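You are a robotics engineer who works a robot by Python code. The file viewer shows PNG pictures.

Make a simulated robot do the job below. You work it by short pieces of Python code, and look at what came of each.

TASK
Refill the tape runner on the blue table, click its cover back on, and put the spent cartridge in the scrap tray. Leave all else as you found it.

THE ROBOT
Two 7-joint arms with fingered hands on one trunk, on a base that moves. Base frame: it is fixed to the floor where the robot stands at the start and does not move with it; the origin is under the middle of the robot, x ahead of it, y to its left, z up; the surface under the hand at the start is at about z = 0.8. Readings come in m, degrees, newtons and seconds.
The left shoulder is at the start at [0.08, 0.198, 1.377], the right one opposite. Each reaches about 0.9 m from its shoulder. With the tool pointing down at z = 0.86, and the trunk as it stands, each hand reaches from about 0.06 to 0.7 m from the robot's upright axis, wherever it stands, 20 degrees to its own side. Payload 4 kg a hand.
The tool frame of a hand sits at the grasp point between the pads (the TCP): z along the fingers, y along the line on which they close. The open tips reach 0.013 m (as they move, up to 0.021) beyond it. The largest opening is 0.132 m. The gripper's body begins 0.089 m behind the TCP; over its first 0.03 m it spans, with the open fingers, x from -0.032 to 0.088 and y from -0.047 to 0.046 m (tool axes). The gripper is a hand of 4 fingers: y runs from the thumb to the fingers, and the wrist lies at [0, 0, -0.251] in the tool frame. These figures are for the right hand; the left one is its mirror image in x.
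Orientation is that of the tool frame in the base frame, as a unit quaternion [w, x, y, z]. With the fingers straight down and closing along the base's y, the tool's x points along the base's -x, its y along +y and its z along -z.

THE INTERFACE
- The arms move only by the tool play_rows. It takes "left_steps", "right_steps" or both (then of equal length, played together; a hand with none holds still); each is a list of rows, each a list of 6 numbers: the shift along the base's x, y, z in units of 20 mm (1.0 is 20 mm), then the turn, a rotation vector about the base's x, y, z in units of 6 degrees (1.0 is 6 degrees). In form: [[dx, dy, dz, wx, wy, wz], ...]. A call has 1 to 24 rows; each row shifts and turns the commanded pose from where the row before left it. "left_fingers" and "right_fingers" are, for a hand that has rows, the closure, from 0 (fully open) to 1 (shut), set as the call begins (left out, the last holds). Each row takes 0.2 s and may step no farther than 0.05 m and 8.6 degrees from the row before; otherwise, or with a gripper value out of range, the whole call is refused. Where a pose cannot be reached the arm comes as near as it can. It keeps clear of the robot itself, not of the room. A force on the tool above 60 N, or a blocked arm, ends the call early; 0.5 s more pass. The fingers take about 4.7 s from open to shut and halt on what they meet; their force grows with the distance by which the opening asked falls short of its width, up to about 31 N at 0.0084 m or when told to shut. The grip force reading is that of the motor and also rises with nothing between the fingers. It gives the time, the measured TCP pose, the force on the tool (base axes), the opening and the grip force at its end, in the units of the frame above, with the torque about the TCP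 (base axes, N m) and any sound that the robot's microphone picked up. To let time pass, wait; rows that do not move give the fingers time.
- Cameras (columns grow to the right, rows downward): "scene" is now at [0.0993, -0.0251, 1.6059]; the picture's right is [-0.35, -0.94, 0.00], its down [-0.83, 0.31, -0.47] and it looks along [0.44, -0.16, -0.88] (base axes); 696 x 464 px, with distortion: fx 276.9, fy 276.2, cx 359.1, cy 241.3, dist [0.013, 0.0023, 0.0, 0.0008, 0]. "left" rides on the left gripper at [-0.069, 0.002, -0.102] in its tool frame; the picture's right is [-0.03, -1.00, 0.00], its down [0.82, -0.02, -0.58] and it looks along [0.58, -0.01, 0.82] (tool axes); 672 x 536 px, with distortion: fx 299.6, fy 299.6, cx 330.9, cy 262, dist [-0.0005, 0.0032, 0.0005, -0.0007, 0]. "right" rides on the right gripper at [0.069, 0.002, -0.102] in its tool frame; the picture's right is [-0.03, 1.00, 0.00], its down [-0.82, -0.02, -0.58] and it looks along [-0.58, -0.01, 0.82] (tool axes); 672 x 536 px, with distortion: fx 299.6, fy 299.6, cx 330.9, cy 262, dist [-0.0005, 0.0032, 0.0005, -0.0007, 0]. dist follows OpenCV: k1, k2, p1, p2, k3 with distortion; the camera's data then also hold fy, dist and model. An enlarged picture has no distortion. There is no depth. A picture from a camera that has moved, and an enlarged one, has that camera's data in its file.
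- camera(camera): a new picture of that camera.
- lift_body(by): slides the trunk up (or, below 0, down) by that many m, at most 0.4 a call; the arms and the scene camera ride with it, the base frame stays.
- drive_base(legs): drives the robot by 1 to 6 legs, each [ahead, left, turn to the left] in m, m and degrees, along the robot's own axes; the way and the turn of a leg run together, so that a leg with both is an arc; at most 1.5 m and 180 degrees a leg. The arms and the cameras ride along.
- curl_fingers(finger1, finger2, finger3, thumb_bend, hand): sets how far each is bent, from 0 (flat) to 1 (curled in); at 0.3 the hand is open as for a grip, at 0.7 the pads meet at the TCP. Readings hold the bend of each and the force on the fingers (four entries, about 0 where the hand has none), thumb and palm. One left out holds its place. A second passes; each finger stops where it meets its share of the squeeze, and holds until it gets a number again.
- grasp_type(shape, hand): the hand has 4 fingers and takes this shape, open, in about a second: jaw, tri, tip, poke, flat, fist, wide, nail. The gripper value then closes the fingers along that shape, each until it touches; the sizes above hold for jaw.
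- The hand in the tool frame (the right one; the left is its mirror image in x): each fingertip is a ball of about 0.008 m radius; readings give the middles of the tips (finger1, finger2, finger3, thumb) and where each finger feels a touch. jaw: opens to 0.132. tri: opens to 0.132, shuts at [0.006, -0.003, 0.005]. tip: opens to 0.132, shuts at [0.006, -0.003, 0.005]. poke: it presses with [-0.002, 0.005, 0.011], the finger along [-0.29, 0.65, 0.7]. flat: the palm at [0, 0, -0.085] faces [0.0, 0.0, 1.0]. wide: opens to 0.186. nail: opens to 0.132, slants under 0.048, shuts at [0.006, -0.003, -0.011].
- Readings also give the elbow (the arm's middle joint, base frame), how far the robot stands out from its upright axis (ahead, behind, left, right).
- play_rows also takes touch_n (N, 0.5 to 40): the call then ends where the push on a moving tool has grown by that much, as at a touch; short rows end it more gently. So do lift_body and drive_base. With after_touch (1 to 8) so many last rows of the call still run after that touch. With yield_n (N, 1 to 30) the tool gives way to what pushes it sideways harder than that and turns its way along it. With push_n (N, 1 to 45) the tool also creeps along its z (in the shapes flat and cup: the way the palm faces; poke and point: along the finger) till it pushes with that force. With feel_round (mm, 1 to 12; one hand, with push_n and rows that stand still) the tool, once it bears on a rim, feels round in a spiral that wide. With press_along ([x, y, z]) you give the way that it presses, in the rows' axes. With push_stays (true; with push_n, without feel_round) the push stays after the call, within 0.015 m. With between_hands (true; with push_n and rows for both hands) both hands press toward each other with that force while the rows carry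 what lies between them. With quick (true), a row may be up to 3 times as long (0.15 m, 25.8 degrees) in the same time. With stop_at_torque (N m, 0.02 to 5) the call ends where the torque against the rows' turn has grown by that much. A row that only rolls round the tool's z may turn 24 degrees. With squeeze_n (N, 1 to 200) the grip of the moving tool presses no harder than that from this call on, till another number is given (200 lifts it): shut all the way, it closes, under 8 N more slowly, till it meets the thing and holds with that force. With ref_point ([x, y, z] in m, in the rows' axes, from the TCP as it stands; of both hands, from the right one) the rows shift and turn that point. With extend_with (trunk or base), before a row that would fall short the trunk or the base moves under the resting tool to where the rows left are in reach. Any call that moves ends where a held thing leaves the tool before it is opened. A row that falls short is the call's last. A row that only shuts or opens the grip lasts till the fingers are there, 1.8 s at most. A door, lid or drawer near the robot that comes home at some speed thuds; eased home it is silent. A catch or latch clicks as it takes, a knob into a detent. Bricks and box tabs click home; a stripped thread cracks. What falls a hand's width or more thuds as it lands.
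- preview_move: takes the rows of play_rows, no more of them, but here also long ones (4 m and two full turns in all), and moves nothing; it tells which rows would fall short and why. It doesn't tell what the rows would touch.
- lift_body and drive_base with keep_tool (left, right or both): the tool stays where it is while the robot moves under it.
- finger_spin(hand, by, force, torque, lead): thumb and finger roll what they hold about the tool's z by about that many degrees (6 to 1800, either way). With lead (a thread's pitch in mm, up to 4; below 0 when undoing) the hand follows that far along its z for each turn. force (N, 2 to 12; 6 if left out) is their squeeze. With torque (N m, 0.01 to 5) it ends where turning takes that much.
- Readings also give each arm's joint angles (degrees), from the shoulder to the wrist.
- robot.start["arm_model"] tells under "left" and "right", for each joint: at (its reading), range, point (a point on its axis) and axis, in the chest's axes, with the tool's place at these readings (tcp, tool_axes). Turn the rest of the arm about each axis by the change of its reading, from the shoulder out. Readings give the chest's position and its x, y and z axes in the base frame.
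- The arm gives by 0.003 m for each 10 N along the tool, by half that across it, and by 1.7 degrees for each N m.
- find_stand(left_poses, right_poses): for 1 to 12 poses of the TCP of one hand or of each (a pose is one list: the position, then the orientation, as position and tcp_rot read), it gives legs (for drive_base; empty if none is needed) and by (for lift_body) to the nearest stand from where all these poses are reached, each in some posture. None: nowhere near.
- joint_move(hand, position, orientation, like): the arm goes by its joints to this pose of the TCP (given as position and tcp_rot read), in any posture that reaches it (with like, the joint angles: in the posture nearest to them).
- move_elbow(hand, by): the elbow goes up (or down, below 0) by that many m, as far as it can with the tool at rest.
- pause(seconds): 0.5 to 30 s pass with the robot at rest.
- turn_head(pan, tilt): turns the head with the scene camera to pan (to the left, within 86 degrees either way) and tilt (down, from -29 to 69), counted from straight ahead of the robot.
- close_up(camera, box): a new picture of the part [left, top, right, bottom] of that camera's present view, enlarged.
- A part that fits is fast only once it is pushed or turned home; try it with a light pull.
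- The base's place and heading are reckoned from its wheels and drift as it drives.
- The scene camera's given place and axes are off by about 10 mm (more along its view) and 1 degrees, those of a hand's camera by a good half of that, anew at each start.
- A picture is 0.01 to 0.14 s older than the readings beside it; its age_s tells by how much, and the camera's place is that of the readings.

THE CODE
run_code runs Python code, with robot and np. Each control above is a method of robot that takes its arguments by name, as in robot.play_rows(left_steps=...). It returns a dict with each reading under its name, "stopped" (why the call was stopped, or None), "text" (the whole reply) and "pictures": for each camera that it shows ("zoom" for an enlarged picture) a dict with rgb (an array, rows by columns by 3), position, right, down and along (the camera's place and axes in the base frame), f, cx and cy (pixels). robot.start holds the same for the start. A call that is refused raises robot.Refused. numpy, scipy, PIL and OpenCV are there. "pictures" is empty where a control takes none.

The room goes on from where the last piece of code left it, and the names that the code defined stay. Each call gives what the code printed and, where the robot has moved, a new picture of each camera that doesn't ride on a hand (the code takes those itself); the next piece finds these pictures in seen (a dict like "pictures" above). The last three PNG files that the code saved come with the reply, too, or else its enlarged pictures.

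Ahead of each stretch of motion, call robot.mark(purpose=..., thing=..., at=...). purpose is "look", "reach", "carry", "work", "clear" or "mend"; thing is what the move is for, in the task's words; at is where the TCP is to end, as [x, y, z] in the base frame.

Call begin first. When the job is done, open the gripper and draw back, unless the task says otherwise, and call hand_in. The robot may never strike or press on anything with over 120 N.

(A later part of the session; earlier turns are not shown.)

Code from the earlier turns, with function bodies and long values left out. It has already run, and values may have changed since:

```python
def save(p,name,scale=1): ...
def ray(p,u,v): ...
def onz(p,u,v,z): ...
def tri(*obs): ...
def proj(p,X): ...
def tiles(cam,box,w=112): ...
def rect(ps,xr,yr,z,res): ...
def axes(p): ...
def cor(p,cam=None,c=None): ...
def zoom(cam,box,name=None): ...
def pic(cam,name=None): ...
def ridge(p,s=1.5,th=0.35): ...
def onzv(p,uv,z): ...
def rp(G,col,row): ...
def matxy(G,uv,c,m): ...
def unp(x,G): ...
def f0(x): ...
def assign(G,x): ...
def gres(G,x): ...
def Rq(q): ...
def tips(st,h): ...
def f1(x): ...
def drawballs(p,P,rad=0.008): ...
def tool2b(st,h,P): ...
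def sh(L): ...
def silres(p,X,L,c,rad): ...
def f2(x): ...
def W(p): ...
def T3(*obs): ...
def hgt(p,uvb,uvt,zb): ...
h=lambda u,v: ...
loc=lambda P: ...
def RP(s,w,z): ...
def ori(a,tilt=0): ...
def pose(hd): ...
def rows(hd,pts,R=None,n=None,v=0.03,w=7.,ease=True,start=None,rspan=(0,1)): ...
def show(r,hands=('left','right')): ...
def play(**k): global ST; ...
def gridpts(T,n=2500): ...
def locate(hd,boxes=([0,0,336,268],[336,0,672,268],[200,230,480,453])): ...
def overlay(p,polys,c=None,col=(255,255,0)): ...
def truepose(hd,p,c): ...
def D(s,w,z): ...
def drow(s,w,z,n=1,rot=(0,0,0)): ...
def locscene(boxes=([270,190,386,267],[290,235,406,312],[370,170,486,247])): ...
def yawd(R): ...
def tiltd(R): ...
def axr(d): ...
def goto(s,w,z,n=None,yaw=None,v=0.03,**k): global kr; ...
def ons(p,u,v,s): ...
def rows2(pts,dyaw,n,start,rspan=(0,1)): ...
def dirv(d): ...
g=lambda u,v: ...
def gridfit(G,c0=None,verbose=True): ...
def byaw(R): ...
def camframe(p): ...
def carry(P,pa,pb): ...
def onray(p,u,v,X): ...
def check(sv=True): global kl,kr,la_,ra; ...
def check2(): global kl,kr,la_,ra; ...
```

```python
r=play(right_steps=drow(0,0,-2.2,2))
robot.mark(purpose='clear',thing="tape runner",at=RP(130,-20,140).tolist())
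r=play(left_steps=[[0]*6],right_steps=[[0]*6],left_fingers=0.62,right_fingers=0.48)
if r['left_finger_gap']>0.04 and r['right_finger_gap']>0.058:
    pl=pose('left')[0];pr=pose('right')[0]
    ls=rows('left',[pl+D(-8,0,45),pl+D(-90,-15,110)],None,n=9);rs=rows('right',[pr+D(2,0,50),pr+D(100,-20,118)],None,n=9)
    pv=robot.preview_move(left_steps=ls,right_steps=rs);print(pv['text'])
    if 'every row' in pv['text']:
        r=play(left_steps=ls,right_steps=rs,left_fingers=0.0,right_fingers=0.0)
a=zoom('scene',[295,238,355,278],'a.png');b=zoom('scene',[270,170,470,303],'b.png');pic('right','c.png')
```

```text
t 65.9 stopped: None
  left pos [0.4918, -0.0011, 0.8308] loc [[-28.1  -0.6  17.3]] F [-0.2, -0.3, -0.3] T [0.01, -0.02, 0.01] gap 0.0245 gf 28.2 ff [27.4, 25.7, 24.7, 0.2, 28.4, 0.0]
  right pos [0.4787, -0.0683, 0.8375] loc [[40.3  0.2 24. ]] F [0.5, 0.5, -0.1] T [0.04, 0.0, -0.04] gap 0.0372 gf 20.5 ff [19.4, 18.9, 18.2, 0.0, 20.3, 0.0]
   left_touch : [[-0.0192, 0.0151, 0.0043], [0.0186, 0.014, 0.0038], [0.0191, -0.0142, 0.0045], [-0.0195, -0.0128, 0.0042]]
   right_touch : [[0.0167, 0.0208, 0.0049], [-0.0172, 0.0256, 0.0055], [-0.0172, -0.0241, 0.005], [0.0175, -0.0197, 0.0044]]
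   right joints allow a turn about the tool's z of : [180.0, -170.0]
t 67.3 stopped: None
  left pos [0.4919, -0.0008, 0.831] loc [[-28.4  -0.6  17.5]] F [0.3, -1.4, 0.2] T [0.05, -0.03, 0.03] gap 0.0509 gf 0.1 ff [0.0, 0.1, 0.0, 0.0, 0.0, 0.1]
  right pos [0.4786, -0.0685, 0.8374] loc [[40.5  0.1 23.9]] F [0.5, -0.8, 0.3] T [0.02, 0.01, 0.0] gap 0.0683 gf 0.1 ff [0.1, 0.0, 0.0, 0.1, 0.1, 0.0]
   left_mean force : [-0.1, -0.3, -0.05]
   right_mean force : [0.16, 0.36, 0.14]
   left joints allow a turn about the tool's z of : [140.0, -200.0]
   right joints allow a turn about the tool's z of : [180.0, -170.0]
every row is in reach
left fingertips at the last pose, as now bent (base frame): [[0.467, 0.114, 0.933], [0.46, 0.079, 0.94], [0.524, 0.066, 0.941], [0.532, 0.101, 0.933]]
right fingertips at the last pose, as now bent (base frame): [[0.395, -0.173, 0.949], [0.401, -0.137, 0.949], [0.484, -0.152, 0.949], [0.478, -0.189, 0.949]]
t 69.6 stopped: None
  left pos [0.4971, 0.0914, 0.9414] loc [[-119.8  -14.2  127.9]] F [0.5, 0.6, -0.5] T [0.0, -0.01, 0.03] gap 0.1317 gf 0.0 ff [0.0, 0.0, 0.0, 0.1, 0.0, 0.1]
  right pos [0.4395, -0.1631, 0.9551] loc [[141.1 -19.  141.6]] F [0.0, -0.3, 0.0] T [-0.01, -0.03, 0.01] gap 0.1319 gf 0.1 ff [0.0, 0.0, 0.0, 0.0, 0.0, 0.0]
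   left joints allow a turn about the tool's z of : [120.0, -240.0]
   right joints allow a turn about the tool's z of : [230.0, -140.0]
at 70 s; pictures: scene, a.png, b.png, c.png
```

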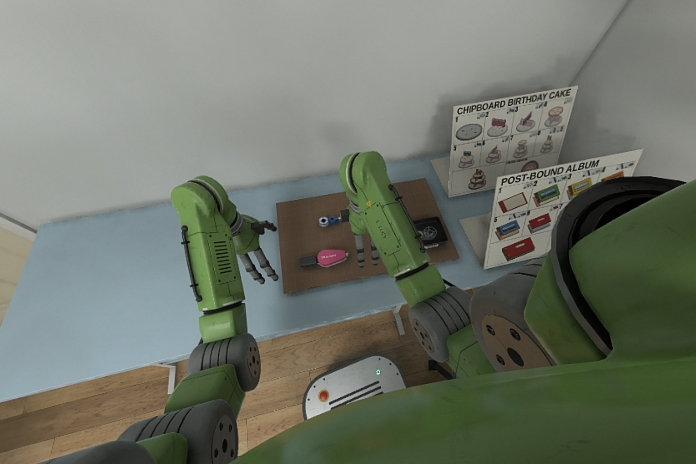

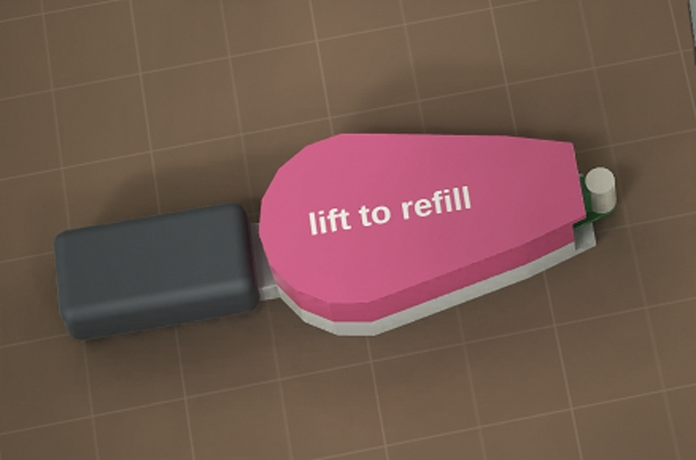

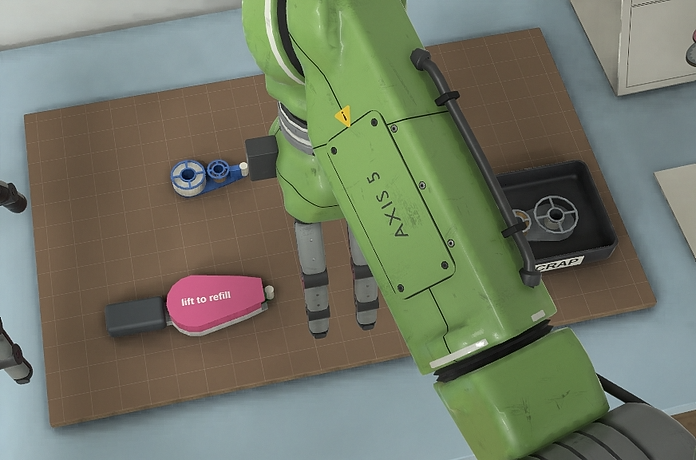

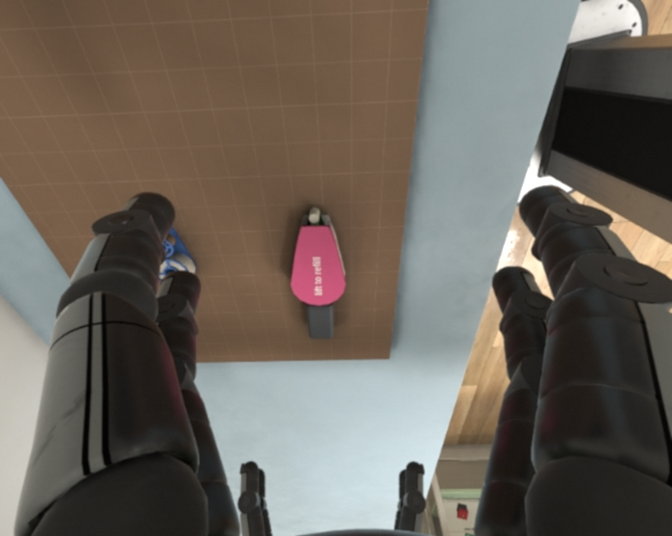

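Request:
hand_in()

```text
Handed in.
```

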